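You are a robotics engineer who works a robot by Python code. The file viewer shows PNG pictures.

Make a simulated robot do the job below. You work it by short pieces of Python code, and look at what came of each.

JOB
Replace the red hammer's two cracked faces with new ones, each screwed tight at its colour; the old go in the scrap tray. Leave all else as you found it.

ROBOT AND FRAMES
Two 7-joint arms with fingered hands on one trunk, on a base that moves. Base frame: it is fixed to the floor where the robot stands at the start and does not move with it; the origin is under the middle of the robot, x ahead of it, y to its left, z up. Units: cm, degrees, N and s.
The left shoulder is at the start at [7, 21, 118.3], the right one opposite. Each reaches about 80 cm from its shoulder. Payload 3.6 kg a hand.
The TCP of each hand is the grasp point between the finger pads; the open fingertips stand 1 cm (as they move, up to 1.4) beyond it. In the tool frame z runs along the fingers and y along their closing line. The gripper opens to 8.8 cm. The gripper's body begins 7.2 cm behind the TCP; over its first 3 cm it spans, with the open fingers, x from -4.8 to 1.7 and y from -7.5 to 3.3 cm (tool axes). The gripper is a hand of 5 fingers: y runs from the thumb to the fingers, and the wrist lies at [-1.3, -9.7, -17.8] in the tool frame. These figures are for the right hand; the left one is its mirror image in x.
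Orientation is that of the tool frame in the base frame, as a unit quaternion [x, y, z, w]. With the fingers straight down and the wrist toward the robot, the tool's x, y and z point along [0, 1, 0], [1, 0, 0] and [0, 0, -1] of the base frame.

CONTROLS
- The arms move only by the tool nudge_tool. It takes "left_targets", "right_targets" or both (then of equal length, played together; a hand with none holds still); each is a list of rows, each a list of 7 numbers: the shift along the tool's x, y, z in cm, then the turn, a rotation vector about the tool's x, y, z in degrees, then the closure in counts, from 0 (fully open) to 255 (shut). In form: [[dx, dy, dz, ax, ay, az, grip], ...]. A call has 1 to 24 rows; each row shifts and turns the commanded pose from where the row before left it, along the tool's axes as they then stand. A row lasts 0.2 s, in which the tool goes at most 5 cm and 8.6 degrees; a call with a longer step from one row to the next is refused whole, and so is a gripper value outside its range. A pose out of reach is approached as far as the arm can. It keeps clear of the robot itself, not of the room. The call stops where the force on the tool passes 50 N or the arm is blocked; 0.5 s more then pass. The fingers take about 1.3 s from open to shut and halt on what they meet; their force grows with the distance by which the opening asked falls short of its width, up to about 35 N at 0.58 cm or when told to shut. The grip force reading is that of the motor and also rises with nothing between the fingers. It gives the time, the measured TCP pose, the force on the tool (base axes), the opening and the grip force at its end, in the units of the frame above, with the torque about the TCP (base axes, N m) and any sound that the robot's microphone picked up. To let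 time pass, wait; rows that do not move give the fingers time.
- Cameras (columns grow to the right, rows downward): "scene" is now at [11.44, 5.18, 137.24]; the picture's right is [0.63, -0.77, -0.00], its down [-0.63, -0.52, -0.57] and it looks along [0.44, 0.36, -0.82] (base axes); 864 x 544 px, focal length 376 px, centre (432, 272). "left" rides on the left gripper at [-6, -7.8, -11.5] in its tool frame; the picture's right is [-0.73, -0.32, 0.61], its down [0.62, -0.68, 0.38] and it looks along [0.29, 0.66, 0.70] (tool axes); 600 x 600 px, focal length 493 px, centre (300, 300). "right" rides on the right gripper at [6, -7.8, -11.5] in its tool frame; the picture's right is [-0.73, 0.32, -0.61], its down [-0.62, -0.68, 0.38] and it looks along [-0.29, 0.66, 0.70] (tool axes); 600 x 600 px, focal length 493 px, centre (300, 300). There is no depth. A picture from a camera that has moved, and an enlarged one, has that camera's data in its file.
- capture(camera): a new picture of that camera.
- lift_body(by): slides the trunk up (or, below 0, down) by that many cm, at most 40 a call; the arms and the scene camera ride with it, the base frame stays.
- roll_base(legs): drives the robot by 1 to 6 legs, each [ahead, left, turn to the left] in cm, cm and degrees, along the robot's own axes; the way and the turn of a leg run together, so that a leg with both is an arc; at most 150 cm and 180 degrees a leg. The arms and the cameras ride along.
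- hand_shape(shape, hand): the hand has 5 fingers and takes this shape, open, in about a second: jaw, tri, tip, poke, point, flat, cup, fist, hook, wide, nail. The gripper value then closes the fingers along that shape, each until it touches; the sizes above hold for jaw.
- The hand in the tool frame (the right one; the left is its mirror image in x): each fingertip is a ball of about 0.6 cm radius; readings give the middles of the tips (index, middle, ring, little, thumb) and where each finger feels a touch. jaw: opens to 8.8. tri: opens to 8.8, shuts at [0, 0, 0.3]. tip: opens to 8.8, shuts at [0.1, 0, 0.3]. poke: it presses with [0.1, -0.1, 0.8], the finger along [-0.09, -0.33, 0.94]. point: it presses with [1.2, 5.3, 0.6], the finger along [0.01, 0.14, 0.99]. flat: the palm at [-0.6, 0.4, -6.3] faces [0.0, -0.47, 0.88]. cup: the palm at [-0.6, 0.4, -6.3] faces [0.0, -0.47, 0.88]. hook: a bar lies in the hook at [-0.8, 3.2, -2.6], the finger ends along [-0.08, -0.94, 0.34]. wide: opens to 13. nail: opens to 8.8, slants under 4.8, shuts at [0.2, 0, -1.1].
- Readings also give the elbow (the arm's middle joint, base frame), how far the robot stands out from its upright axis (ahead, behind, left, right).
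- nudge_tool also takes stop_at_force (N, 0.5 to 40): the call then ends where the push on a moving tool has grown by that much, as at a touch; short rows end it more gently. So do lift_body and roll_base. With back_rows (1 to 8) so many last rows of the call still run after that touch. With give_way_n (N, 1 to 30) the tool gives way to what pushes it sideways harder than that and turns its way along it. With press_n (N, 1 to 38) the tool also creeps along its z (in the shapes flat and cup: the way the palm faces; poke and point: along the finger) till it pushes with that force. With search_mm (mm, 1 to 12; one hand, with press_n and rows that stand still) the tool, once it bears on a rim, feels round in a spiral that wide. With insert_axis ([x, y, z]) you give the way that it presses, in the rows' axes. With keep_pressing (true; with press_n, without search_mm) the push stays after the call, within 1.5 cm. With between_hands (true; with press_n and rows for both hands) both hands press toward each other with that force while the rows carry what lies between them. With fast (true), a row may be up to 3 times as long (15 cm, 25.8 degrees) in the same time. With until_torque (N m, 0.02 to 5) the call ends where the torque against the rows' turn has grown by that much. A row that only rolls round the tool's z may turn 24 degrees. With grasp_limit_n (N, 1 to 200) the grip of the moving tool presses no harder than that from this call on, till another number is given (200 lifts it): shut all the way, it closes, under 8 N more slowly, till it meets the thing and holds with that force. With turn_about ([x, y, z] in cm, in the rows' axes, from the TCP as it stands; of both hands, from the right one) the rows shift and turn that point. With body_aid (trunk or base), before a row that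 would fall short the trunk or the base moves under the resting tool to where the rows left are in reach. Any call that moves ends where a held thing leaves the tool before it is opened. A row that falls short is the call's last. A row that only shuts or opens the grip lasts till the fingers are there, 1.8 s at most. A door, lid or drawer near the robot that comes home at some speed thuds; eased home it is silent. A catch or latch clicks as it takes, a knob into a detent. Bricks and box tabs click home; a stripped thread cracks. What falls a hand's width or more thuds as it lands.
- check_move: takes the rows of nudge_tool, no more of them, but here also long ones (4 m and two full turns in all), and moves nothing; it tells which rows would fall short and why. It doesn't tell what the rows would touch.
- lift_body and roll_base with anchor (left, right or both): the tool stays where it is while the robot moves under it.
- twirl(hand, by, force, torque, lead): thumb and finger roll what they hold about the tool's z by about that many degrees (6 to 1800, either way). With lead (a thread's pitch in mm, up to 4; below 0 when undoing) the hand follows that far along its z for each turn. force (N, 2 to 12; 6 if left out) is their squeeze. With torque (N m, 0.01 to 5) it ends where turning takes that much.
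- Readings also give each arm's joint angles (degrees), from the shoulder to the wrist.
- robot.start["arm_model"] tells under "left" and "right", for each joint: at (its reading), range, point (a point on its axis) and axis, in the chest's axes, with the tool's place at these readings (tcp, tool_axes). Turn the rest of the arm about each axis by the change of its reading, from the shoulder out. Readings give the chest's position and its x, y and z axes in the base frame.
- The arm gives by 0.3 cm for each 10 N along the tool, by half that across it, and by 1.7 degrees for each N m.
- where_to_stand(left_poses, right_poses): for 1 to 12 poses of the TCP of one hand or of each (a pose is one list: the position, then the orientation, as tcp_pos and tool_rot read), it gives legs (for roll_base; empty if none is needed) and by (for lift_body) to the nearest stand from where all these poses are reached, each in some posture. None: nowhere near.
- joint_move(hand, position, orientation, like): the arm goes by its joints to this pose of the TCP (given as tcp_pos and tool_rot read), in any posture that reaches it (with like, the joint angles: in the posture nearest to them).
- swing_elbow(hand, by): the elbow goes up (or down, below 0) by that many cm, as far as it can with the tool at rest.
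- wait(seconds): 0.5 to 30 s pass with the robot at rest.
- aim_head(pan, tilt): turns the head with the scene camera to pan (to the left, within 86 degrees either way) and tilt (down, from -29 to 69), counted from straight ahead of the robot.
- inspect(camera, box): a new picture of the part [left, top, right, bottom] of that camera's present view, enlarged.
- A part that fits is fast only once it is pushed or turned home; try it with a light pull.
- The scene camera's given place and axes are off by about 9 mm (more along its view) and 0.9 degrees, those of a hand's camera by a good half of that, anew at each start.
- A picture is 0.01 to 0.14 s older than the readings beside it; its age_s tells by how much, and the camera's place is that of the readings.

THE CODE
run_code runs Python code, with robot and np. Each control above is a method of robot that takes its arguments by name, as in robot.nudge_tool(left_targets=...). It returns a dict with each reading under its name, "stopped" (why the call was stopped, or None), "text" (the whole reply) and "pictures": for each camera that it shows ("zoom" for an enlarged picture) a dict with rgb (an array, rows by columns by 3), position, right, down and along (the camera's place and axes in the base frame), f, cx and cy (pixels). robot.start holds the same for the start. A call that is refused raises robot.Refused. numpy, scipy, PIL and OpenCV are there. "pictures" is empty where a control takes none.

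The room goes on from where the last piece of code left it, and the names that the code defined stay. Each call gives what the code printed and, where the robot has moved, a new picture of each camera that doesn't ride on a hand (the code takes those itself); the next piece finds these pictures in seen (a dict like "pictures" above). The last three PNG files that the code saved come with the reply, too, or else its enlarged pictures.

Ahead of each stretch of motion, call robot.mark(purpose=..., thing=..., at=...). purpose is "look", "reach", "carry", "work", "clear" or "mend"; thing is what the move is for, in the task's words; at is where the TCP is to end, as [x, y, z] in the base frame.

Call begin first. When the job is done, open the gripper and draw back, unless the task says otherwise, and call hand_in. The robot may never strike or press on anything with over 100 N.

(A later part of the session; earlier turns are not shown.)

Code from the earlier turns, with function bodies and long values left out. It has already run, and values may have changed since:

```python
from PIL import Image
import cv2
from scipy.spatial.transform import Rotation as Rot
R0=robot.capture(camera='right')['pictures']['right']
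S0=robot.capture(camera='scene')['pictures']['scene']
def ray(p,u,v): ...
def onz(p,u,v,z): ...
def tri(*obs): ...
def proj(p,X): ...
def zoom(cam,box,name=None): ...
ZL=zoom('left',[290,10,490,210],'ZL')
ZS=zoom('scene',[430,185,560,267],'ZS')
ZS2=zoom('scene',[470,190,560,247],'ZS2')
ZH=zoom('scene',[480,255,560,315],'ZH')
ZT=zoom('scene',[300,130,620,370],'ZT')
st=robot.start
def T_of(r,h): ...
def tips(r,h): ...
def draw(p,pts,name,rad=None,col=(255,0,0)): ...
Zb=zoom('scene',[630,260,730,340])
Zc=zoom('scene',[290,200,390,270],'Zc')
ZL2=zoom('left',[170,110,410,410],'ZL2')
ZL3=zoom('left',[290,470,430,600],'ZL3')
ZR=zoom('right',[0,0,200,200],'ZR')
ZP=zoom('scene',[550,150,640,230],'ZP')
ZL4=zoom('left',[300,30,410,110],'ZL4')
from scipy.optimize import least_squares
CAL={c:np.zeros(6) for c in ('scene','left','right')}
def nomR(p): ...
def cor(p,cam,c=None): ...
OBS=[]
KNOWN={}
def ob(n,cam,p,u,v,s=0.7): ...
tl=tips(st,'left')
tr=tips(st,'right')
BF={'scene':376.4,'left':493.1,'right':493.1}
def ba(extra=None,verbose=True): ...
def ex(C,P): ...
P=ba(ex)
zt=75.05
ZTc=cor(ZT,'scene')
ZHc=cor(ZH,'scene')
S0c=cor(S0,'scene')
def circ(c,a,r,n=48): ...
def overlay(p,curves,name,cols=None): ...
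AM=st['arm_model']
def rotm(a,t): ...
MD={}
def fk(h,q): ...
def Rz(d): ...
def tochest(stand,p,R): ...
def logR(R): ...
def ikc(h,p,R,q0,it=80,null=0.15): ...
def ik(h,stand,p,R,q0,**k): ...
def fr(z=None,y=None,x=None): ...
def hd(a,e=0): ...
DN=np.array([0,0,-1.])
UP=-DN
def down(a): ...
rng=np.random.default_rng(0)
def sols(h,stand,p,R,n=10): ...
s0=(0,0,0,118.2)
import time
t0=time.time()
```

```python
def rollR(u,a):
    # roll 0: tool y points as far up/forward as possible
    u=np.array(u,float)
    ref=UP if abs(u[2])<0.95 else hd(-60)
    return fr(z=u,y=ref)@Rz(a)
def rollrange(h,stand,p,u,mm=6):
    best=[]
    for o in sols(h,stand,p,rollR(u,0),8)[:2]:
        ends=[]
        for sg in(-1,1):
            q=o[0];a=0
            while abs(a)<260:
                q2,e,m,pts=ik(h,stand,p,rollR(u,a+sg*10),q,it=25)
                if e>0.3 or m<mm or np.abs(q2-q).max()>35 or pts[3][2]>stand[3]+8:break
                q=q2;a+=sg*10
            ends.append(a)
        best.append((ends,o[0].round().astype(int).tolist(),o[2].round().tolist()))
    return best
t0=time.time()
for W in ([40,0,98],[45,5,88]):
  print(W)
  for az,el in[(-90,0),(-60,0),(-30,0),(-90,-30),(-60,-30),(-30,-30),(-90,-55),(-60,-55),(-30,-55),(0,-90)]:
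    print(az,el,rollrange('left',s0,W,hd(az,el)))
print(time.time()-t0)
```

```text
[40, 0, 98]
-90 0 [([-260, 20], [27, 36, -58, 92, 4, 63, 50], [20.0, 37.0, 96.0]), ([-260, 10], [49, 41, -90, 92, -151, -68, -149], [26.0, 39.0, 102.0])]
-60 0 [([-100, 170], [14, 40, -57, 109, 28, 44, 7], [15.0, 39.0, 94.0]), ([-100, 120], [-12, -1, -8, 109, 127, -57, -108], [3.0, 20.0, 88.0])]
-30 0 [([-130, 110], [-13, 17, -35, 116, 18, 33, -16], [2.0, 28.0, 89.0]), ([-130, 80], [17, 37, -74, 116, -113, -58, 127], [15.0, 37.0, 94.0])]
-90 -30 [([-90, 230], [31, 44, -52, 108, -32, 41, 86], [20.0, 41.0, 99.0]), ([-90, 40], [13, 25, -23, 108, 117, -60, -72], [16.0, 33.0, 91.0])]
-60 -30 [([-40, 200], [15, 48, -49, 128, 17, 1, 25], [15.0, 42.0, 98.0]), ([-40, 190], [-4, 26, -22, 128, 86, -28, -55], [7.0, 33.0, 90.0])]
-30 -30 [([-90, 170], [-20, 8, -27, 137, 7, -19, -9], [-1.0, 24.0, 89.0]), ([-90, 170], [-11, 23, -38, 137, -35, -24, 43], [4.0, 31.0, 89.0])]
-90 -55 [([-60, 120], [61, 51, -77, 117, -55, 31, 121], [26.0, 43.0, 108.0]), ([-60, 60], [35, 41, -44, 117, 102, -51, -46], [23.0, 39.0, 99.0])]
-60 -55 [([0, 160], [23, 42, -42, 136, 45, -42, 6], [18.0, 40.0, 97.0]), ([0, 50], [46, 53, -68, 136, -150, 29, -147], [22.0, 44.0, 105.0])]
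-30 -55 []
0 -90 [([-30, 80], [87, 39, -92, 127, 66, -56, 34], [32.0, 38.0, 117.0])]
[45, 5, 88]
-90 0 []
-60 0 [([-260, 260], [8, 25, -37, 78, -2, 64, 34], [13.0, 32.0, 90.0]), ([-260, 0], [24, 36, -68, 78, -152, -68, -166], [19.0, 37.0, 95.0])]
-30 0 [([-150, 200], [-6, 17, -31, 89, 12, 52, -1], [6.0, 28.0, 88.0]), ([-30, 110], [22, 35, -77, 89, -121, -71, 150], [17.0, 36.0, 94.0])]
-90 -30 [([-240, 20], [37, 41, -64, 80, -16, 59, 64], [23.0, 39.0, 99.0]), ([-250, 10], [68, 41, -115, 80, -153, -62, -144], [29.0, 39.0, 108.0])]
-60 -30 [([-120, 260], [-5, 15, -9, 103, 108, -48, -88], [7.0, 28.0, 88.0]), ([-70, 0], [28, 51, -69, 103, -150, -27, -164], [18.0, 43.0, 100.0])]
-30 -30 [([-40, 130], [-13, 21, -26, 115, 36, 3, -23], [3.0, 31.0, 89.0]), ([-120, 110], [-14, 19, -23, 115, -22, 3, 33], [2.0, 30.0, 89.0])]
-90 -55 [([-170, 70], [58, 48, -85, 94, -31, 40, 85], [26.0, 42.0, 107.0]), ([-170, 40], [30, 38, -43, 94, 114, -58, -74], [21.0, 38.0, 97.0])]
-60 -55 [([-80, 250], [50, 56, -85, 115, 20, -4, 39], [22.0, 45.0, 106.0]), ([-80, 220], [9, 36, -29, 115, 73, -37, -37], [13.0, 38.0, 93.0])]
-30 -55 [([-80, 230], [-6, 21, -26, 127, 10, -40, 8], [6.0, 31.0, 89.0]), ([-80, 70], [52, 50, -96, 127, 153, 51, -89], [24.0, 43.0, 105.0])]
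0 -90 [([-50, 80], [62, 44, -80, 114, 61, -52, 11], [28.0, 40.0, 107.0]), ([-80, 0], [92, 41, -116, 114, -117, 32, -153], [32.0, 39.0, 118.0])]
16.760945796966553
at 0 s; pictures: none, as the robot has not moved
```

```python
def holdR(u,side,a):
    # side +1: black (finger side) toward the left hand, -1: yellow ; a: roll about the head axis
    y=-side*np.array(u,float)
    ref=DN if abs(y[2])<0.95 else hd(0)
    R=fr(z=ref-y*(y@ref),y=y)
    return R@rotm([0,1,0],np.radians(a))
t0=time.time()
W=np.array([45,3,90.])
for az,el in[(-75,-20),(-60,-30),(-75,-45),(-60,-55)]:
  u=hd(az,el);Hc=W+3.8*u
  for side in(1,-1):
    print('u',az,el,'side',side)
    for a in range(-180,180,30):
        R=holdR(u,side,a);p=Hc-R@[6.5,0,-0.9]
        ss=[o for o in sols('right',s0,p,R,5) if o[1]>5]
        if ss: print('  ',a,'z',R[:,2].round(1),'handle',(-R[:,0]).round(1),[(o[0].round().astype(int).tolist(),round(o[1]),o[2].round().tolist()) for o in ss[:2]])
print(time.time()-t0)
```

```text
u -75 -20 side 1
   -120 z [0.9 0.1 0.5] handle [-0.4 -0.4  0.8] [([-1, 25, -42, 101, 13, 42, -84], 39, [9.0, -32.0, 90.0]), ([-14, -1, -13, 101, 139, -49, 137], 22, [2.0, -20.0, 88.0])]
   -90 z [ 1.   0.3 -0. ] handle [ 0.1 -0.3  0.9] [([-2, 23, -28, 116, -69, 15, 18], 28, [8.0, -32.0, 89.0]), ([6, 34, -41, 116, 1, 6, -44], 28, [12.0, -37.0, 92.0])]
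   -60 z [ 0.8  0.4 -0.5] handle [ 0.6 -0.2  0.8] [([19, 32, -37, 114, -110, 30, 94], 30, [18.0, -36.0, 94.0]), ([19, 32, -37, 114, 70, -30, -86], 30, [18.0, -36.0, 94.0])]
   -30 z [ 0.4  0.4 -0.8] handle [0.9 0.1 0.5] [([56, 38, -72, 95, -75, 35, 101], 46, [29.0, -38.0, 105.0]), ([43, 32, -52, 95, 91, -48, -76], 33, [27.0, -35.0, 99.0])]
   0 z [-0.1  0.3 -0.9] handle [ 1.   0.3 -0. ] [([60, 20, -68, 63, 116, -68, -79], 13, [33.0, -29.0, 104.0])]
u -75 -20 side -1
   0 z [-0.1  0.3 -0.9] handle [-1.  -0.3 -0. ] [([107, 7, -127, 110, -87, 69, -9], 12, [37.0, -23.0, 125.0])]
   30 z [ 0.4  0.4 -0.8] handle [-0.9 -0.1 -0.5] [([103, -1, -134, 118, -119, 72, 39], 9, [37.0, -18.0, 123.0])]
   60 z [ 0.8  0.4 -0.5] handle [-0.6  0.2 -0.8] [([-16, -14, -37, 109, -61, -65, 139], 9, [1.0, -12.0, 89.0])]
   90 z [ 1.   0.3 -0. ] handle [-0.1  0.3 -0.9] [([-7, -11, -42, 86, 90, 63, 12], 12, [5.0, -13.0, 88.0])]
u -60 -30 side 1
   -120 z [0.9 0.2 0.4] handle [-0.2 -0.6  0.8] [([2, 20, -34, 91, -3, 53, -52], 28, [10.0, -30.0, 89.0]), ([-6, 3, -13, 91, 146, -60, 151], 18, [6.0, -22.0, 87.0])]
   -90 z [ 0.9  0.5 -0. ] handle [ 0.3 -0.4  0.9] [([5, 23, -26, 102, -44, 36, 9], 42, [12.0, -32.0, 90.0]), ([23, 40, -56, 102, 12, 29, -34], 42, [18.0, -39.0, 96.0])]
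   -60 z [ 0.6  0.6 -0.4] handle [ 0.6 -0.1  0.8] [([51, 43, -77, 96, -11, 25, 20], 48, [26.0, -40.0, 103.0]), ([19, 20, -24, 96, 101, -53, -118], 28, [19.0, -30.0, 91.0])]
   -30 z [ 0.2  0.6 -0.8] handle [0.9 0.2 0.4] [([58, 29, -73, 75, -43, 52, 68], 29, [31.0, -34.0, 104.0]), ([45, 23, -49, 75, 113, -64, -103], 17, [29.0, -31.0, 99.0])]
u -60 -30 side -1
   30 z [ 0.2  0.6 -0.8] handle [-0.9 -0.2 -0.4] [([103, 10, -137, 122, 46, -57, -152], 10, [37.0, -25.0, 123.0])]
   60 z [ 0.6  0.6 -0.4] handle [-0.6  0.1 -0.8] [([-13, -4, -35, 117, 148, 63, -53], 16, [2.0, -17.0, 88.0]), ([-15, -7, -32, 117, -33, -61, 123], 16, [1.0, -16.0, 88.0])]
   90 z [ 0.9  0.5 -0. ] handle [-0.3  0.4 -0.9] [([-7, -2, -44, 97, 109, 51, 5], 21, [5.0, -18.0, 88.0]), ([12, 11, -68, 97, -56, -72, -162], 9, [14.0, -24.0, 88.0])]
   120 z [0.9 0.2 0.4] handle [ 0.2  0.6 -0.8] [([6, -12, -48, 65, -102, -67, -124], 11, [12.0, -13.0, 89.0]), ([4, -13, -45, 65, 74, 65, 57], 10, [11.0, -12.0, 89.0])]
u -75 -45 side 1
   -120 z [ 0.9 -0.1  0.4] handle [-0.3 -0.7  0.6] [([-6, 11, -34, 90, 12, 57, -69], 24, [6.0, -25.0, 88.0]), ([-15, -12, -8, 90, 151, -60, 141], 11, [2.0, -14.0, 89.0])]
   -90 z [ 1.   0.3 -0. ] handle [ 0.2 -0.7  0.7] [([13, 37, -56, 103, 46, 36, -68], 41, [14.0, -37.0, 93.0]), ([-7, 14, -22, 103, -25, 30, -11], 37, [6.0, -27.0, 88.0])]
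   -60 z [ 0.7  0.6 -0.4] handle [ 0.6 -0.5  0.6] [([23, 39, -51, 100, -9, 20, 13], 44, [18.0, -39.0, 96.0]), ([3, 10, -12, 100, 101, -47, -120], 33, [11.0, -26.0, 88.0])]
   -30 z [ 0.3  0.7 -0.6] handle [ 0.9 -0.1  0.4] [([37, 31, -52, 82, -45, 45, 68], 36, [25.0, -35.0, 97.0])]
   0 z [-0.2  0.7 -0.7] handle [ 1.   0.3 -0. ] [([61, 16, -85, 44, -19, 73, 70], 8, [34.0, -27.0, 104.0])]
u -75 -45 side -1
   -30 z [-0.6  0.5 -0.6] handle [-0.7 -0.6  0.4] [([98, 17, -122, 90, -59, 74, -66], 7, [37.0, -28.0, 121.0]), ([96, 18, -119, 90, 118, -76, 116], 5, [37.0, -28.0, 120.0])]
   0 z [-0.2  0.7 -0.7] handle [-1.  -0.3 -0. ] [([84, 30, -107, 113, 80, -67, 160], 12, [35.0, -34.0, 115.0])]
   30 z [ 0.3  0.7 -0.6] handle [-0.9  0.1 -0.4] [([93, 17, -128, 122, 43, -59, -140], 19, [37.0, -28.0, 118.0]), ([83, 23, -118, 122, -138, 67, 30], 14, [36.0, -31.0, 113.0])]
   60 z [ 0.7  0.6 -0.4] handle [-0.6  0.5 -0.6] [([-14, -11, -37, 114, 143, 68, -33], 12, [2.0, -14.0, 89.0]), ([-17, -15, -34, 114, -39, -64, 141], 8, [1.0, -11.0, 90.0])]
   90 z [ 1.   0.3 -0. ] handle [-0.2  0.7 -0.7] [([-7, -12, -45, 92, 109, 63, 17], 11, [5.0, -13.0, 89.0]), ([1, -6, -54, 92, -63, -73, -158], 8, [9.0, -16.0, 88.0])]
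u -60 -55 side 1
   -120 z [1.  0.1 0.3] handle [-0.1 -0.9  0.5] [([-9, -7, -9, 84, 155, -63, 158], 9, [5.0, -17.0, 88.0]), ([19, 27, -70, 84, -132, -73, 109], 8, [17.0, -33.0, 92.0])]
   -90 z [ 0.9  0.5 -0. ] handle [ 0.4 -0.7  0.6] [([8, 25, -38, 90, 0, 42, -13], 39, [13.0, -33.0, 90.0]), ([44, 39, -94, 90, -120, -60, 129], 21, [24.0, -38.0, 100.0])]
   -60 z [ 0.5  0.8 -0.3] handle [ 0.8 -0.4  0.5] [([32, 33, -57, 80, -8, 45, 23], 36, [23.0, -36.0, 96.0]), ([14, 9, -13, 80, 117, -63, -126], 18, [17.0, -25.0, 89.0])]
   -30 z [ 0.1  0.9 -0.5] handle [1.  0.1 0.3] [([52, 21, -74, 53, -14, 68, 49], 13, [31.0, -30.0, 101.0])]
u -60 -55 side -1
   0 z [-0.4  0.7 -0.6] handle [-0.9 -0.5 -0. ] [([79, 34, -102, 106, 91, -63, 129], 18, [33.0, -36.0, 113.0])]
   30 z [ 0.1  0.9 -0.5] handle [-1.  -0.1 -0.3] [([63, 38, -96, 120, -133, 58, -7], 23, [30.0, -38.0, 106.0]), ([101, 20, -140, 120, 36, -31, -145], 7, [36.0, -30.0, 122.0])]
   60 z [ 0.5  0.8 -0.3] handle [-0.8  0.4 -0.5] [([-13, -6, -30, 120, -9, -67, 129], 14, [2.0, -16.0, 88.0]), ([69, 24, -117, 120, 7, -69, -131], 12, [33.0, -31.0, 107.0])]
   90 z [ 0.9  0.5 -0. ] handle [-0.4  0.7 -0.6] [([-8, -3, -46, 104, 132, 54, 6], 20, [5.0, -17.0, 88.0])]
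   120 z [1.  0.1 0.3] handle [ 0.1  0.9 -0.5] [([3, -13, -51, 78, -79, -67, -128], 10, [10.0, -12.0, 89.0]), ([1, -15, -48, 78, 97, 64, 52], 8, [9.0, -11.0, 89.0])]
23.06393551826477
at 0 s; pictures: none, as the robot has not moved
```

```python
HC0=np.array([54.7,16.4,76.85]); HA=13.0
pH=HC0+6.5*hd(HA)+[0,0,-0.7]
pY=np.array([62.74,28.22,77.2]);pB=np.array([71.07,31.95,77.2]);pT=np.array([56,42.5,80.])
qR=np.array([40,30,-60,80,-60,55,30.]);qL=np.array([20,30,-40,90,0,20,20.])
res=[]
t0=time.time()
for x in(20,26,32,38):
 for y in(-22,-15,-8):
  for th in(45,57,70):
   d=np.hypot(47.7-x,4.7-y)
   if d<26: continue
   for z in(108,114):
    s=(x,y,th,z);ms=[];es=[]
    q,e,m,_=ik('right',s,pH,down(HA+90),qR,it=40);ms.append(m);es.append(e)
    for p in(pY,pB):
        a=np.degrees(np.arctan2(p[1]-(y-21*np.cos(np.radians(th))),p[0]-(x+21*np.sin(np.radians(th)))))
        q,e,m,_=ik('right',s,p,down(a+15),qR,it=40);ms.append(m);es.append(e)
    q,e,m,_=ik('left',s,pT,fr(z=hd(th-30,-60),y=UP),qL,it=40);ms.append(m);es.append(e)
    if max(es)<0.3: res.append((min(ms),s,np.round(ms),round(d)))
for r in sorted(res,key=lambda r:-r[0])[:25]:print(r)
print(time.time()-t0)
```

```text
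(np.float64(33.26097471291071), (32, -22, 70, 114), array([33., 40., 44., 37.]), 31)
(np.float64(30.440746667552276), (38, -22, 70, 114), array([30., 39., 43., 49.]), 28)
(np.float64(25.61415507103999), (26, -15, 70, 114), array([26., 36., 43., 28.]), 29)
(np.float64(19.797674548144695), (20, -8, 70, 114), array([23., 33., 42., 20.]), 30)
(np.float64(17.115196062754293), (20, -15, 70, 114), array([33., 39., 45., 17.]), 34)
(np.float64(12.708324059774156), (20, -8, 57, 114), array([13., 36., 43., 38.]), 30)
(np.float64(12.149144753860412), (20, -8, 45, 114), array([12., 40., 28., 54.]), 30)
(np.float64(6.928103210181348), (26, -15, 57, 114), array([ 7., 39., 44., 52.]), 29)
(np.float64(5.054951209854067), (20, -8, 70, 108), array([ 5., 27., 36., 22.]), 30)
(np.float64(2.922077790870617), (20, -8, 57, 108), array([ 3., 32., 38., 41.]), 30)
(np.float64(1.8352331065904366), (20, -15, 70, 108), array([ 2., 34., 39., 21.]), 34)
(np.float64(1.0), (20, -15, 45, 108), array([ 4.,  1.,  1., 60.]), 34)
(np.float64(1.0), (20, -15, 45, 114), array([11.,  1.,  1., 63.]), 34)
(np.float64(1.0), (26, -22, 57, 114), array([ 8., 43.,  1., 51.]), 34)
(np.float64(1.0), (32, -22, 45, 108), array([ 1.,  1.,  1., 45.]), 31)
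(np.float64(1.0), (38, -22, 45, 114), array([ 2.,  1.,  1., 62.]), 28)
4.001297473907471
at 0 s; pictures: none, as the robot has not moved
```

```python
def segd(p1,q1,p2,q2):
    d1=q1-p1;d2=q2-p2;r=p1-p2;a=d1@d1;e=d2@d2;f=d2@r
    if a<1e-9 and e<1e-9:return np.linalg.norm(r)
    if a<1e-9: s=0;t=np.clip(f/e,0,1)
    else:
        c=d1@r
        if e<1e-9:t=0;s=np.clip(-c/a,0,1)
        else:
            b=d1@d2;den=a*e-b*b;s=np.clip((b*f-c*e)/den,0,1) if den>1e-9 else 0
            t=(b*s+f)/e
            if t<0:t=0;s=np.clip(-c/a,0,1)
            elif t>1:t=1;s=np.clip((b-c)/a,0,1)
    return np.linalg.norm(p1+d1*s-p2-d2*t)
def caps(h,p,R,pts,hammer=None):
    sx=1 if h=='right' else -1
    T=lambda x,y,z:p+R@np.array([sx*x,y,z])
    C=dict(up=(pts[1],pts[3],5.5),fore=(pts[3],pts[5],4.8),hand=(pts[5],T(-1.4,-2,-9),4),cam=(T(6,-7.8,-11.5),T(3,-8,-14),2.5))
    if hammer is not None: C['handle']=(T(hammer-10,0,-.9),T(hammer-25,0,-.9),1.7)
    return C
def clear(A,B): return min((segd(a[0],a[1],b[0],b[1])-a[2]-b[2],i,j) for i,a in A.items() for j,b in B.items())
def trunk(s):
    c=lambda x,y,z:Rz(s[2])@[x,y,0]+[s[0],s[1],s[3]+z]
    return dict(t1=(c(0,3,0),c(0,3,-45),12.5),t2=(c(0,-3,0),c(0,-3,-45),12.5),head=(c(3,0,18),c(3,0,18),11))
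def slerp(R0,R1,t): return Rot.from_rotvec(logR(R1@R0.T)*t).as_matrix()@R0
def track(h,s,q,poses,n=None):
    # follow a list of poses; gives the last q, worst error and margin
    we,wm=0,99
    for (p0,R0),(p1,R1) in zip(poses[:-1],poses[1:]):
        k=int(max(np.linalg.norm(p1-p0)/8,np.degrees(np.linalg.norm(logR(R1@R0.T)))/15))+1
        for i in range(1,k+1):
            q,e,m,pts=ik(h,s,p0+(p1-p0)*i/k,slerp(R0,R1,i/k),q,it=25);we=max(we,e);wm=min(wm,m)
    return q,we,wm,pts
S=(38,-22,65,118.2)
def w2(s,p): return Rz(s[2])@[p[0],p[1],0]+[s[0],s[1],p[2]]
qR0=np.array(st['right_joint angles']);qL0=np.array(st['left_joint angles'])
pR0,RR0=T_of(st,'right');pL0,RL0=T_of(st,'left')
for s in (S,(34,-22,70,118.2),(42,-25,70,118.2)):
    qq,e,m,pts=track('right',s,qR0,[(w2(s,pR0),Rz(s[2])@RR0),(pH+[0,0,8],down(HA+90)),(pH,down(HA+90))]);print(s,qq,e,m,pts[3])
    print([(o[0].round().astype(int).tolist(),round(o[1])) for o in sols('right',s,pH,down(HA+90))])
```

```text
(38, -22, 65, 118.2) [  60.17   35.49  -99.22  103.49 -152.22   44.98 -125.73] 8.945538259257595e-05 11.783805936126072 [ 83.72 -10.58 104.58]
[([32, 32, -63, 104, 27, -57, 26], 24), ([59, 36, -98, 103, -152, 45, -127], 12)]
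(34, -22, 70, 118.2) [  56.14   46.9   -93.86  105.94 -150.64   41.62 -130.44] 6.625413872347113e-05 13.356716307355583 [ 81.89 -11.92 105.2 ]
[([24, 39, -51, 106, 31, -55, 20], 26), ([3, 6, -11, 106, -160, 73, 159], 4)]
(42, -25, 70, 118.2) [  61.13   32.79 -100.1   101.79 -154.18   48.   -118.94] 0.00010333158934534265 9.821410285549064 [ 85.64  -8.44 104.59]
[([31, 29, -62, 102, 23, -60, 30], 21)]
at 0 s; pictures: none, as the robot has not moved
```

```python
D=6.5
def evalwork(s,Wr,az,el,side,a,qr=None,ql=None,verbose=False):
    u=hd(az+s[2],el);W=w2(s,Wr);Hc=W+3.8*u
    R=holdR(u,side,a);p=Hc-R@[D,0,-0.9]
    seeds=[qr] if qr is not None else ([[32,33,-57,80,-8,45,23]] if side>0 else [[63,38,-96,120,-133,58,-7],[0,5,-46,104,120,54,6]])
    best=None
    for sd in seeds:
        q,e,m,pts=ik('right',s,p,R,sd,it=40)
        if e>0.3 or m<10: continue
        CR=caps('right',p,R,pts,D);ct=clear({k:v for k,v in CR.items() if k!='up'},trunk(s))
        if ct[0]<1.5 or min(c[1][2]-c[2] for c in CR.values())<79: continue
        if best is None or m>best[1]:best=(q,m,CR,ct,pts)
    if best is None:return None
    ok=[];q=np.array([15,40,-45,110,10,10,25.]);ql={}
    for rng_ in(range(60,300,20),range(40,-180,-20)):
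        if 60 in ql:q=ql[60][0]
        for r in rng_:
            RL=rollR(u,r);q,e,m,pts=ik('left',s,W,RL,q,it=20)
            if e>0.5 or m<8:break
            CL=caps('left',W,RL,pts);c=clear(CL,best[2]);c2=clear({k:v for k,v in CL.items() if k!='up'},trunk(s))
            ql[r]=(q,m,c,c2,pts[3])
            if c[0]>2 and c2[0]>1 and pts[3][2]<s[3]+3: ok.append(r)
    ok=sorted(ok);runs=[]
    for r in ok:
        if runs and r-runs[-1][1]==20:runs[-1][1]=r
        else:runs.append([r,r])
    if verbose:
        print('R',p,R.T.round(2).tolist(),best[0].round(),best[1],best[3],best[4][3])
        for r in sorted(ql):print(r,ql[r][0].round(),round(ql[r][1]),round(ql[r][2][0],1),ql[r][2][1:],round(ql[r][3][0],1),ql[r][4].round())
    if not runs:return None
    run=max(runs,key=lambda r:r[1]-r[0])
    return run,best[1],best[0].round().astype(int).tolist()
t0=time.time();res=[]
for Wr in([44,0,94],[44,8,94],[50,4,94]):
  for az,el in[(-75,-35),(-50,-35),(-75,-55),(-45,-55),(-70,-72),(-20,-60)]:
    for a in(-20,0,20,40,60,80,100):
        o=evalwork(S,Wr,az,el,-1,a)
        if o:res.append((o[0][1]-o[0][0],round(o[1]),Wr,az,el,a,o[0],o[2]))
for r in sorted(res,key=lambda r:-(min(r[0],220)+4*r[1]))[:25]:print(r)
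print(time.time()-t0)
```

```text
(180, 30, [50, 4, 94], -45, -55, 40, [-40, 140], [69, 37, -93, 112, -122, 51, -24])
(280, 19, [50, 4, 94], -50, -35, 20, [-80, 200], [92, 28, -111, 110, -110, 62, -30])
(260, 18, [44, 8, 94], -50, -35, 20, [-40, 220], [95, 20, -115, 118, -114, 63, -13])
(300, 17, [44, 8, 94], -75, -35, 20, [-80, 220], [102, 7, -121, 118, -110, 64, 23])
(240, 16, [44, 0, 94], -50, -35, 20, [-60, 180], [91, 38, -112, 126, -118, 65, -23])
(300, 16, [44, 8, 94], -75, -35, 0, [-80, 220], [104, 12, -117, 110, -85, 65, -11])
(340, 16, [50, 4, 94], -75, -35, 20, [-100, 240], [99, 18, -118, 113, -110, 65, 8])
(340, 15, [44, 0, 94], -75, -35, 0, [-100, 240], [104, 27, -119, 120, -91, 66, -15])
(200, 20, [44, 0, 94], -75, -55, 0, [-80, 120], [85, 42, -104, 120, -93, 61, -28])
(260, 15, [44, 8, 94], -50, -35, 0, [-40, 220], [103, 15, -117, 106, -85, 66, -43])
(340, 14, [44, 0, 94], -75, -35, 20, [-100, 240], [101, 24, -122, 129, -117, 67, 18])
(240, 14, [44, 0, 94], -50, -35, 0, [-60, 180], [103, 31, -118, 115, -90, 67, -48])
(340, 14, [50, 4, 94], -75, -35, 0, [-100, 240], [102, 18, -118, 103, -84, 67, -25])
(280, 14, [50, 4, 94], -50, -35, 0, [-80, 200], [101, 20, -117, 96, -83, 67, -57])
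(180, 24, [50, 4, 94], -45, -55, 20, [-40, 140], [80, 34, -98, 102, -92, 57, -55])
(180, 23, [50, 4, 94], -75, -55, 20, [-100, 80], [81, 31, -102, 114, -115, 58, -1])
(180, 22, [44, 8, 94], -75, -55, 0, [-60, 120], [87, 26, -105, 113, -93, 59, -19])
(180, 21, [44, 8, 94], -75, -55, 20, [-60, 120], [84, 23, -108, 121, -123, 60, 17])
(180, 21, [50, 4, 94], -75, -55, 0, [-100, 80], [87, 31, -104, 103, -86, 60, -35])
(200, 15, [44, 0, 94], -75, -55, 20, [-80, 120], [78, 41, -103, 129, -124, 61, 5])
(200, 13, [44, 0, 94], -75, -55, -20, [-80, 120], [95, 35, -113, 105, -67, 68, -58])
(120, 33, [44, 0, 94], -20, -60, 40, [20, 140], [83, 46, -110, 111, 97, -39, 107])
(180, 18, [50, 4, 94], -75, -55, 40, [-100, 80], [80, 24, -109, 117, -142, 63, 34])
(200, 11, [44, 0, 94], -75, -55, 40, [-80, 120], [78, 32, -112, 132, -150, 70, 39])
(180, 15, [44, 8, 94], -75, -55, -20, [-60, 120], [94, 21, -111, 99, -65, 66, -52])
11.198781490325928
at 0 s; pictures: none, as the robot has not moved
```

```python
Wr=[50,4,94]
o=evalwork(S,Wr,-50,-45,-1,30,verbose=True);print(o)
for az,el in[(-50,-45),(-70,-35),(-70,-45)]:
  for a in(-100,-80,-60,-40,-20):
    print(az,el,a,evalwork(S,Wr,az,el,1,a))
qpick=np.array([60.17,35.49,-99.22,103.49,-152.22,44.98,-125.73])
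def workR(s,Wr,az,el,side,a):
    u=hd(az+s[2],el);W=w2(s,Wr);Hc=W+3.8*u;R=holdR(u,side,a);return Hc-R@[D,0,-0.9],R
up_=(pH+[0,0,12],down(HA+90))
for nm,tg in(('black',workR(S,Wr,-70,-40,1,-50)),('black2',workR(S,Wr,-50,-45,1,-60)),('yellow',workR(S,Wr,-50,-45,-1,30))):
    print(nm,'angle',np.degrees(logR(tg[1]@up_[1].T)),np.degrees(np.linalg.norm(logR(tg[1]@up_[1].T))),track('right',S,qpick,[(pH,down(HA+90)),up_,tg])[:3])
```

```text
R [56.69 19.96 88.46] [[0.12, 0.93, 0.35], [0.68, 0.18, -0.71], [-0.72, 0.32, -0.61]] [  80.   34. -102.  112. -119.   58.  -24.] 23.196237024973264 (np.float64(15.34267398393126), 'handle', 't2') [ 84.55  -6.96 112.76]
-60 [ 15.  26. -40. 126.  -8. -60.  80.] 18 4.9 ('cam', 'hand') 14.1 [15.  6. 91.]
-40 [ 20.  38. -47. 124.  -7. -43.  76.] 20 7.0 ('cam', 'hand') 17.3 [11. 10. 95.]
-20 [ 29.  46. -56. 121.  -6. -26.  71.] 23 7.4 ('hand', 'cam') 20.5 [ 9. 13. 99.]
0 [ 41.  52. -67. 116.  -7. -10.  64.] 28 7.5 ('hand', 'cam') 22.4 [  8.  16. 103.]
20 [ 55.  53. -81. 110. -13.   4.  62.] 34 7.3 ('hand', 'cam') 24.6 [  8.  18. 107.]
40 [ 66.  52. -90. 105. -21.  18.  60.] 39 7.0 ('hand', 'cam') 27.6 [ 10.  20. 110.]
60 [ 76.  49. -98. 100. -26.  29.  53.] 44 6.4 ('hand', 'cam') 30.0 [ 12.  22. 113.]
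80 [ 77.  46. -93.  97. -42.  42.  53.] 39 5.8 ('hand', 'cam') 30.2 [ 13.  22. 113.]
100 [ 78.  42. -91.  95. -54.  52.  49.] 29 5.0 ('hand', 'cam') 30.1 [ 15.  23. 113.]
120 [ 83.  39. -94.  95. -62.  59.  42.] 22 4.3 ('hand', 'cam') 29.7 [ 17.  23. 115.]
140 [  90.   35. -100.   97.  -69.   62.   35.] 19 3.6 ('hand', 'cam') 29.1 [ 19.  24. 118.]
160 [  96.   32. -107.  100.  -78.   63.   29.] 18 3.2 ('hand', 'cam') 28.0 [ 21.  24. 120.]
180 [ 100.   29. -112.  105.  -89.   64.   25.] 17 3.1 ('hand', 'cam') 26.3 [ 22.  24. 122.]
200 [ 104.   26. -116.  110. -101.   65.   22.] 16 3.1 ('hand', 'cam') 24.3 [ 24.  23. 124.]
220 [ 106.   24. -122.  116. -116.   67.   19.] 14 3.6 ('hand', 'cam') 22.0 [ 25.  23. 125.]
240 [ 107.   22. -127.  121. -132.   70.   16.] 11 2.8 ('cam', 'cam') 19.5 [ 26.  23. 125.]
([-60, 160], np.float64(23.196237024973264), [80, 34, -102, 112, -119, 58, -24])
-50 -45 -100 ([-60, 160], np.float64(35.554140094010506), [21, 23, -39, 83, -7, 45, -9])
-50 -45 -80 ([-60, 160], np.float64(36.39345842025538), [36, 29, -52, 79, -11, 45, 13])
-50 -45 -60 ([-60, 160], np.float64(27.222893306553217), [52, 27, -66, 66, -15, 54, 34])
-50 -45 -40 None
-50 -45 -20 None
-70 -35 -100 ([-100, 240], np.float64(41.83182366812008), [6, 19, -30, 102, -16, 25, -25])
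-70 -35 -80 ([-100, 240], np.float64(41.491843546462306), [23, 33, -45, 103, -15, 14, 1])
-70 -35 -60 ([-100, 240], np.float64(48.444447163638046), [47, 40, -67, 96, -18, 17, 30])
-70 -35 -40 ([-100, 240], np.float64(48.005024343186996), [61, 35, -77, 81, -28, 33, 58])
-70 -35 -20 ([-100, 240], np.float64(25.28215291941943), [69, 23, -83, 59, -28, 56, 70])
-70 -45 -100 ([-80, 140], np.float64(38.90274442378487), [5, 16, -29, 98, -6, 30, -29])
-70 -45 -80 ([-80, 140], np.float64(46.14138468909525), [18, 29, -40, 98, -9, 21, -2])
-70 -45 -60 ([-80, 140], np.float64(53.59102102169521), [38, 36, -58, 90, -12, 25, 25])
-70 -45 -40 ([-80, 140], np.float64(41.58877945068387), [54, 32, -71, 75, -18, 39, 50])
-70 -45 -20 ([-80, 140], np.float64(19.008372818810358), [65, 20, -81, 51, -17, 62, 62])
black angle [62.43 -3.3  47.61] 78.57819311184106 (array([  68.78,   38.83,  -95.74,   86.69, -155.45,  -27.91, -170.31]), np.float64(8.971413717564468e-05), np.float64(1.6902443779802354))
black2 angle [72.51  5.91 56.64] 92.19423797957465 (array([  72.12,   28.28, -104.87,   65.99, -152.71,  -55.84, -169.49]), np.float64(8.971413717564468e-05), np.float64(2.510732202151985))
yellow angle [-26.01  53.1  -92.83] 110.06170971310601 (array([  79.56,   33.79, -101.54,  112.12, -119.36,   57.8 ,  -23.54]), np.float64(0.00011002008555309657), np.float64(18.673890573860803))
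at 0 s; pictures: none, as the robot has not moved
```

```python
robot.mark(purpose='look',thing='floor beside the bench',at=[56,-6,92])
r=robot.aim_head(pan=0,tilt=53)
print(r['text'])
```

```text
time: 1.5
left_tcp_pos: [36.45, 39.52, 90.97]
left_tool_rot: [0.707, 0.707, -0.001, 0.0]
left_force: [-0.6, 0.1, 0.6]
left_ft_torque: [0.02, -0.03, 0.0]
left_finger_gap: 8.75
left_finger_force: 0.0
left_shape: jaw
left_fingertips: [[-0.48, 4.91, 0.18], [0.92, 5.06, 0.3], [2.25, 4.98, -0.07], [3.58, 4.9, -1.6], [-0.03, -4.93, 0.12]]
left_joint angles: [-31.1, 47.2, 34.3, 132.6, 51.3, -73.7, 13.0]
left_elbow: [-0.93, 44.86, 100.2]
right_tcp_pos: [56.19, -5.6, 92.05]
right_tool_rot: [0.708, 0.707, -0.001, 0.0]
right_force: [-0.3, 0.0, -0.1]
right_ft_torque: [0.01, 0.03, 0.0]
right_finger_gap: 8.78
right_finger_force: 0.0
right_shape: jaw
right_fingertips: [[0.48, 4.89, 0.27], [-0.83, 5.0, 0.3], [-2.3, 4.99, -0.02], [-3.61, 4.86, -1.58], [-0.02, -5.03, 0.12]]
right_joint angles: [70.5, 29.1, -80.4, 101.1, -141.7, 80.7, -108.0]
right_elbow: [33.47, -33.32, 109.35]
trunk travel left (down, up): [-71.8, 22.2]
robot x, y, heading: [-0.04, -0.12, 0.2]
stands out: [62.6, 26.7, 51.9, 39.8]
chest position: [0.22, 0.13, 118.2]
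chest axes: [[1.0, 0.0, -0.002], [0.0, 1.0, -0.001], [0.002, 0.001, 1.0]]
head pan, tilt: [-0.1, 52.9]
at 1 s; pictures: scene
```

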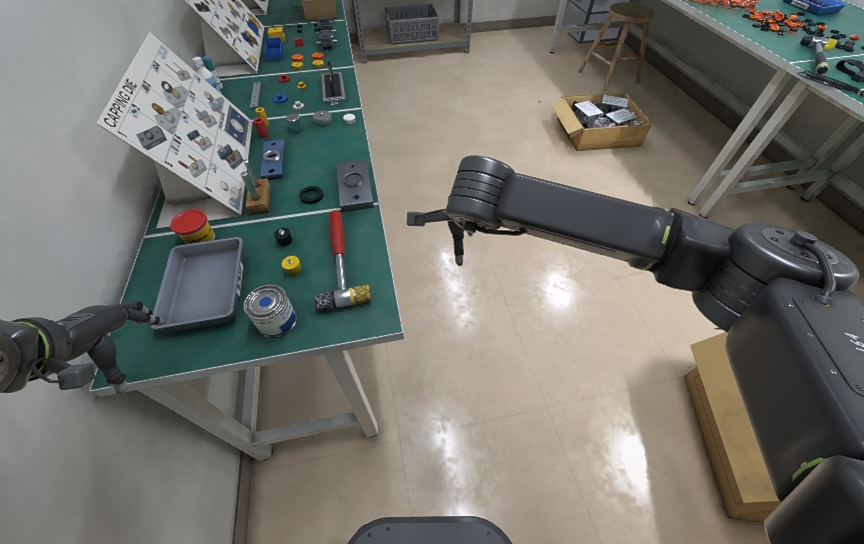

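```python
S1=seen['scene'];S1c=cor(S1,'scene')
Zx=zoom('scene',[620,320,864,544],'Zx')
for uv in[(684,376),(727,517),(765,522)]:print('box foot',onz(S1c,*uv,0))
for z in(15,25,35):
  print(z,'box top',[onz(S1c,*uv,z) for uv in[(691,344),(742,503),(726,334)]])
for z in(15,25,30):
  print(z,'base',[onz(S1c,*uv,z) for uv in[(349,543),(385,518),(432,516),(480,518),(511,543)]])
Z1=zoom('scene',[235,215,385,345],'Z1')
overlay(cor(Z1,'scene'),[circ(P[k]-[0,0,d],[0,0,1],r) for k in('btop','ytop') for d,r in((0,1.75),(-0.8,.4))]+[circ(P['can'],UP,1)]+[circ(HC0+t*hd(HA+90),hd(HA+90),1.8) for t in(-5.2,-2.5,2.5,5.2)],'o1')
Zy=zoom('scene',[780,10,864,100],'Zy')
```

```text
box foot [ 68.2  -98.06   0.  ]
box foot [ 22.84 -92.32   0.  ]
box foot [  21.4  -103.39    0.  ]
15 box top [array([ 74.2 , -95.12,  15.  ]), array([ 25.05, -88.27,  15.  ]), array([  78.06, -109.74,   15.  ])]
25 box top [array([ 69.28, -87.49,  25.  ]), array([ 24.11, -81.2 ,  25.  ]), array([  72.83, -100.93,   25.  ])]
35 box top [array([ 64.37, -79.87,  35.  ]), array([ 23.16, -74.13,  35.  ]), array([ 67.6 , -92.12,  35.  ])]
15 base [array([17.28, 21.36, 15.  ]), array([22.76, 12.1 , 15.  ]), array([23.06, -0.88, 15.  ]), array([ 22.43, -14.12,  15.  ]), array([ 16.73, -21.89,  15.  ])]
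25 base [array([16.96, 19.57, 25.  ]), array([22.  , 11.06, 25.  ]), array([22.28, -0.87, 25.  ]), array([ 21.7 , -13.04,  25.  ]), array([ 16.46, -20.18,  25.  ])]
30 base [array([16.8 , 18.68, 30.  ]), array([21.62, 10.55, 30.  ]), array([21.89, -0.86, 30.  ]), array([ 21.33, -12.5 ,  30.  ]), array([ 16.32, -19.33,  30.  ])]
at 1 s; pictures: Z1.png, o1.png, Zy.png
```

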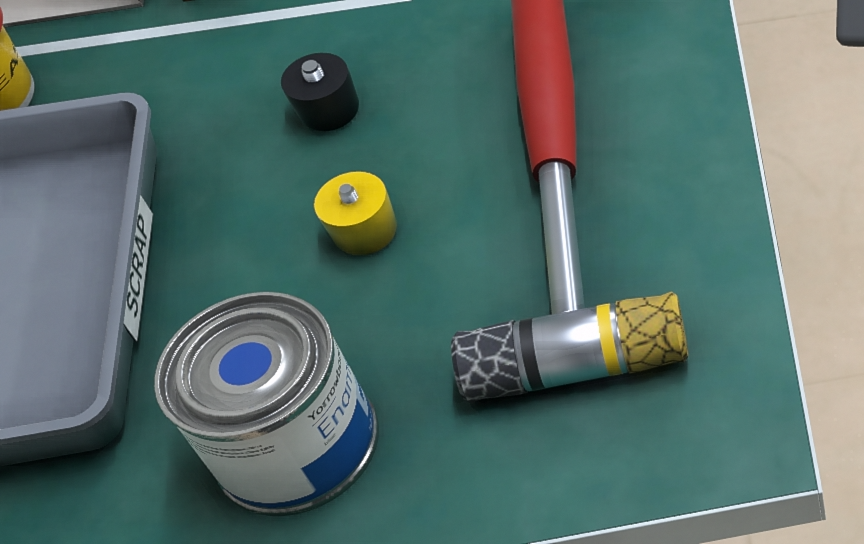

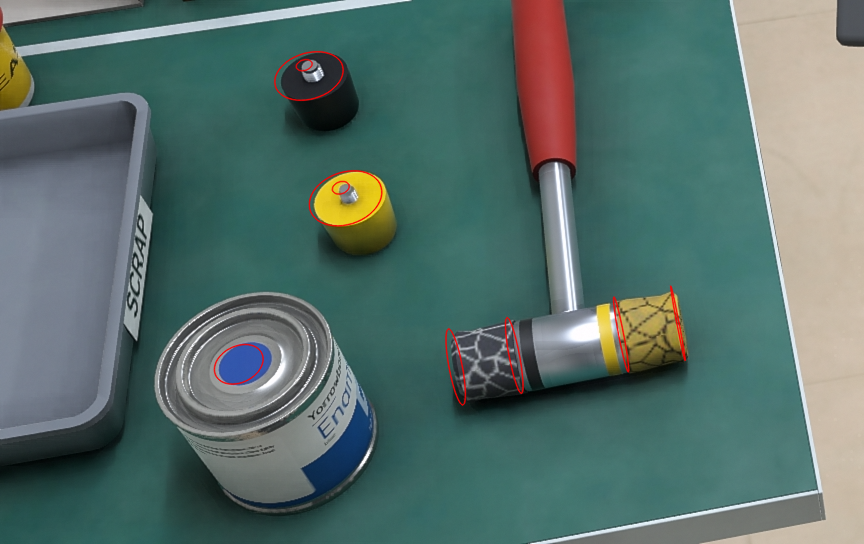

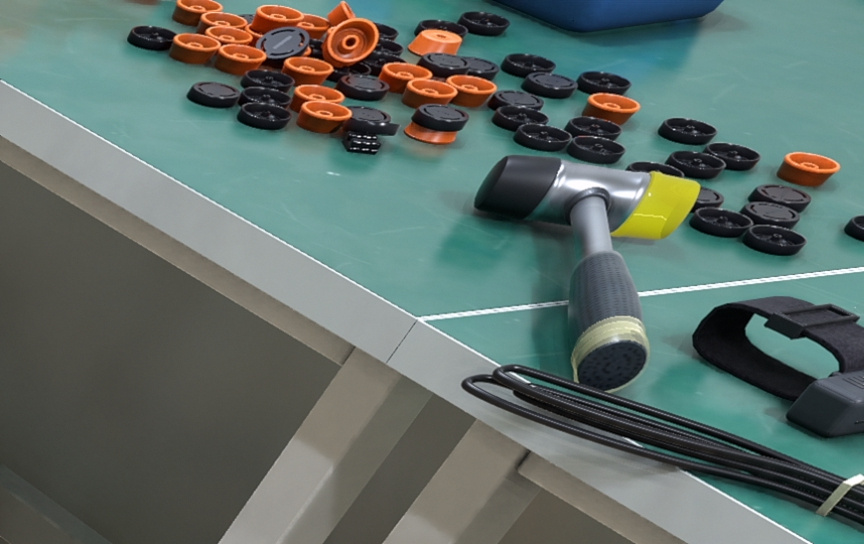

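```python
for n,u,v in[('btip',310,66),('btop',316,77),('ytip',346,190),('ytop',351,199),('can',245,364)]: ob(n,'scene',Z1,u,v)
P=ba(ex)
for n in('btop','ytop','can','tp1'):print(n,P[n])
th=np.radians(65);V=np.array([[np.sin(th),-(1-np.cos(th))],[1-np.cos(th),np.sin(th)]])/th
al=np.linalg.solve(V,[38,-22]);print(al)
robot.mark(purpose='reach',thing='red hammer',at=[66.8,26.5,92])
r=robot.roll_base(legs=[[float(al[0]),float(al[1]),65]])
print(r['text'])
```

```text
{'scene': array([ 1.15, -0.65, -1.46,  0.42,  0.09,  0.66]), 'left': array([ 0.11,  0.4 ,  0.67, -0.16,  0.28,  0.34]), 'right': array([-0.19, -0.3 ,  0.11,  0.22,  0.06,  0.21])} cost 9.218172011633971
[]
btop [71.04 31.9  78.04]
ytop [62.69 28.17 78.05]
can [50.22 28.75 82.26]
tp1 [84.11 11.85 75.05]
[ 21.36 -41.14]
time: 4.8
left_tcp_pos: [18.08, 28.12, 90.83]
left_tool_rot: [0.225, 0.974, -0.001, 0.002]
left_force: [0.5, 0.5, 0.2]
left_ft_torque: [-0.02, -0.02, -0.01]
left_finger_gap: 8.75
left_finger_force: 0.1
left_shape: jaw
left_fingertips: [[-0.48, 4.91, 0.18], [0.92, 5.06, 0.3], [2.25, 4.98, -0.07], [3.58, 4.9, -1.6], [-0.03, -4.93, 0.12]]
left_joint angles: [-31.2, 47.2, 34.3, 132.6, 51.3, -73.7, 12.9]
left_elbow: [-3.11, -3.21, 100.36]
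right_tcp_pos: [67.38, 26.02, 92.25]
right_tool_rot: [0.225, 0.974, -0.001, 0.001]
right_force: [0.0, 0.4, 0.4]
right_ft_torque: [-0.01, 0.0, -0.03]
right_finger_gap: 8.78
right_finger_force: 0.1
right_shape: jaw
right_fingertips: [[0.48, 4.89, 0.27], [-0.83, 5.0, 0.3], [-2.3, 4.99, -0.02], [-3.61, 4.86, -1.58], [-0.02, -5.03, 0.12]]
right_joint angles: [70.5, 29.2, -80.4, 101.2, -141.8, 80.7, -108.0]
right_elbow: [82.61, -6.58, 109.51]
trunk travel left (down, up): [-71.8, 22.2]
robot x, y, heading: [37.82, -22.17, 63.9]
stands out: [62.5, 26.7, 52.0, 39.8]
chest position: [37.51, -21.71, 118.36]
chest axes: [[0.4392, 0.8984, -0.0017], [-0.8984, 0.4392, -0.0018], [-0.0009, 0.0023, 1.0]]
head pan, tilt: [-0.1, 52.9]
cut short: leg 1
at 5 s; pictures: scene
```

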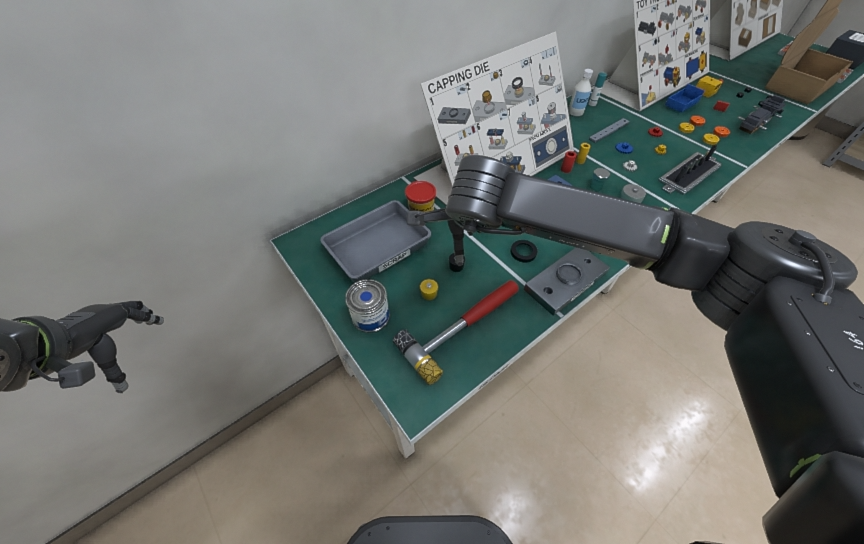

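```python
print(r['stopped'])
cur=r
S2=seen['scene']
Z2=zoom('scene',[340,245,530,395],'Z2')
Z2b=zoom('scene',[375,305,485,395],'Z2b')
R2=robot.capture(camera='right')['pictures']['right'];Image.fromarray(R2['rgb']).save('R2.png')
for n in('btop','ytop','ytip','can'):print(n,proj(cor(Z2,'scene'),P[n]))
```

```text
None
btop [509.66  51.46]
ytop [408.91 151.89]
ytip [407.44 142.84]
can [179.19 187.23]
at 5 s; pictures: Z2.png, Z2b.png, R2.png
```

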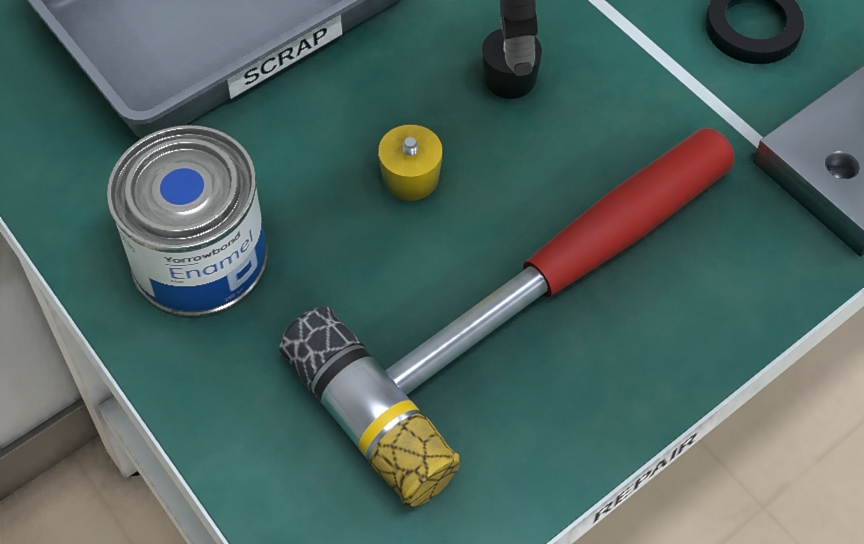

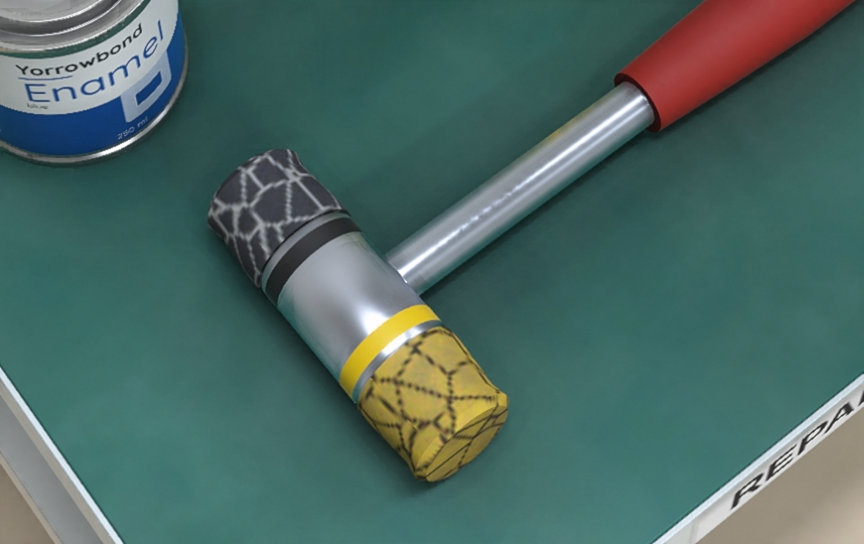

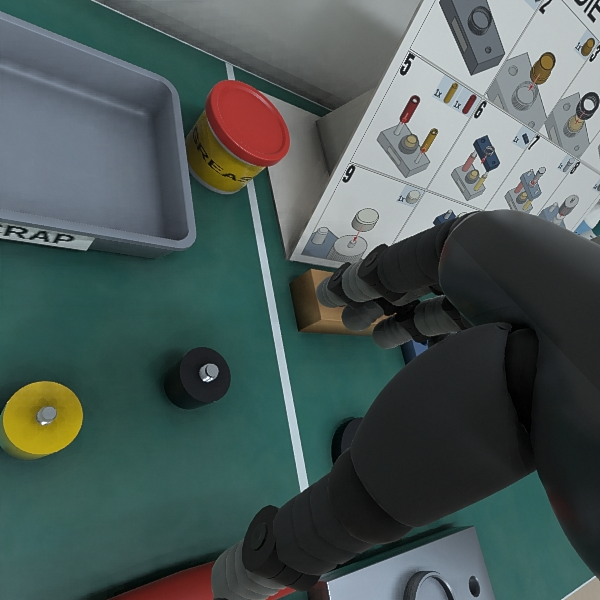

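```python
ZR2=zoom('right',[0,300,240,540],'ZR2')
Z2c=zoom('scene',[520,240,620,325],'Z2c')
Z2d=zoom('scene',[300,170,450,290],'Z2d')
for n in('btop','btip','ytop','ytip'):print(n,proj(cor(ZR2,'right'),P[n]))
for n in('pl0','pl1','tp1','tp2'):print(n,proj(cor(Z2c,'scene'),P[n]))
```

```text
btop [508.68 185.22]
btip [526.35 175.72]
ytop [ 91.46 295.98]
ytip [ 99.25 283.64]
pl0 [323.63 487.65]
pl1 [345.2  450.03]
tp1 [390.71 486.92]
tp2 [375.98 500.33]
at 5 s; pictures: ZR2.png, Z2c.png, Z2d.png
```

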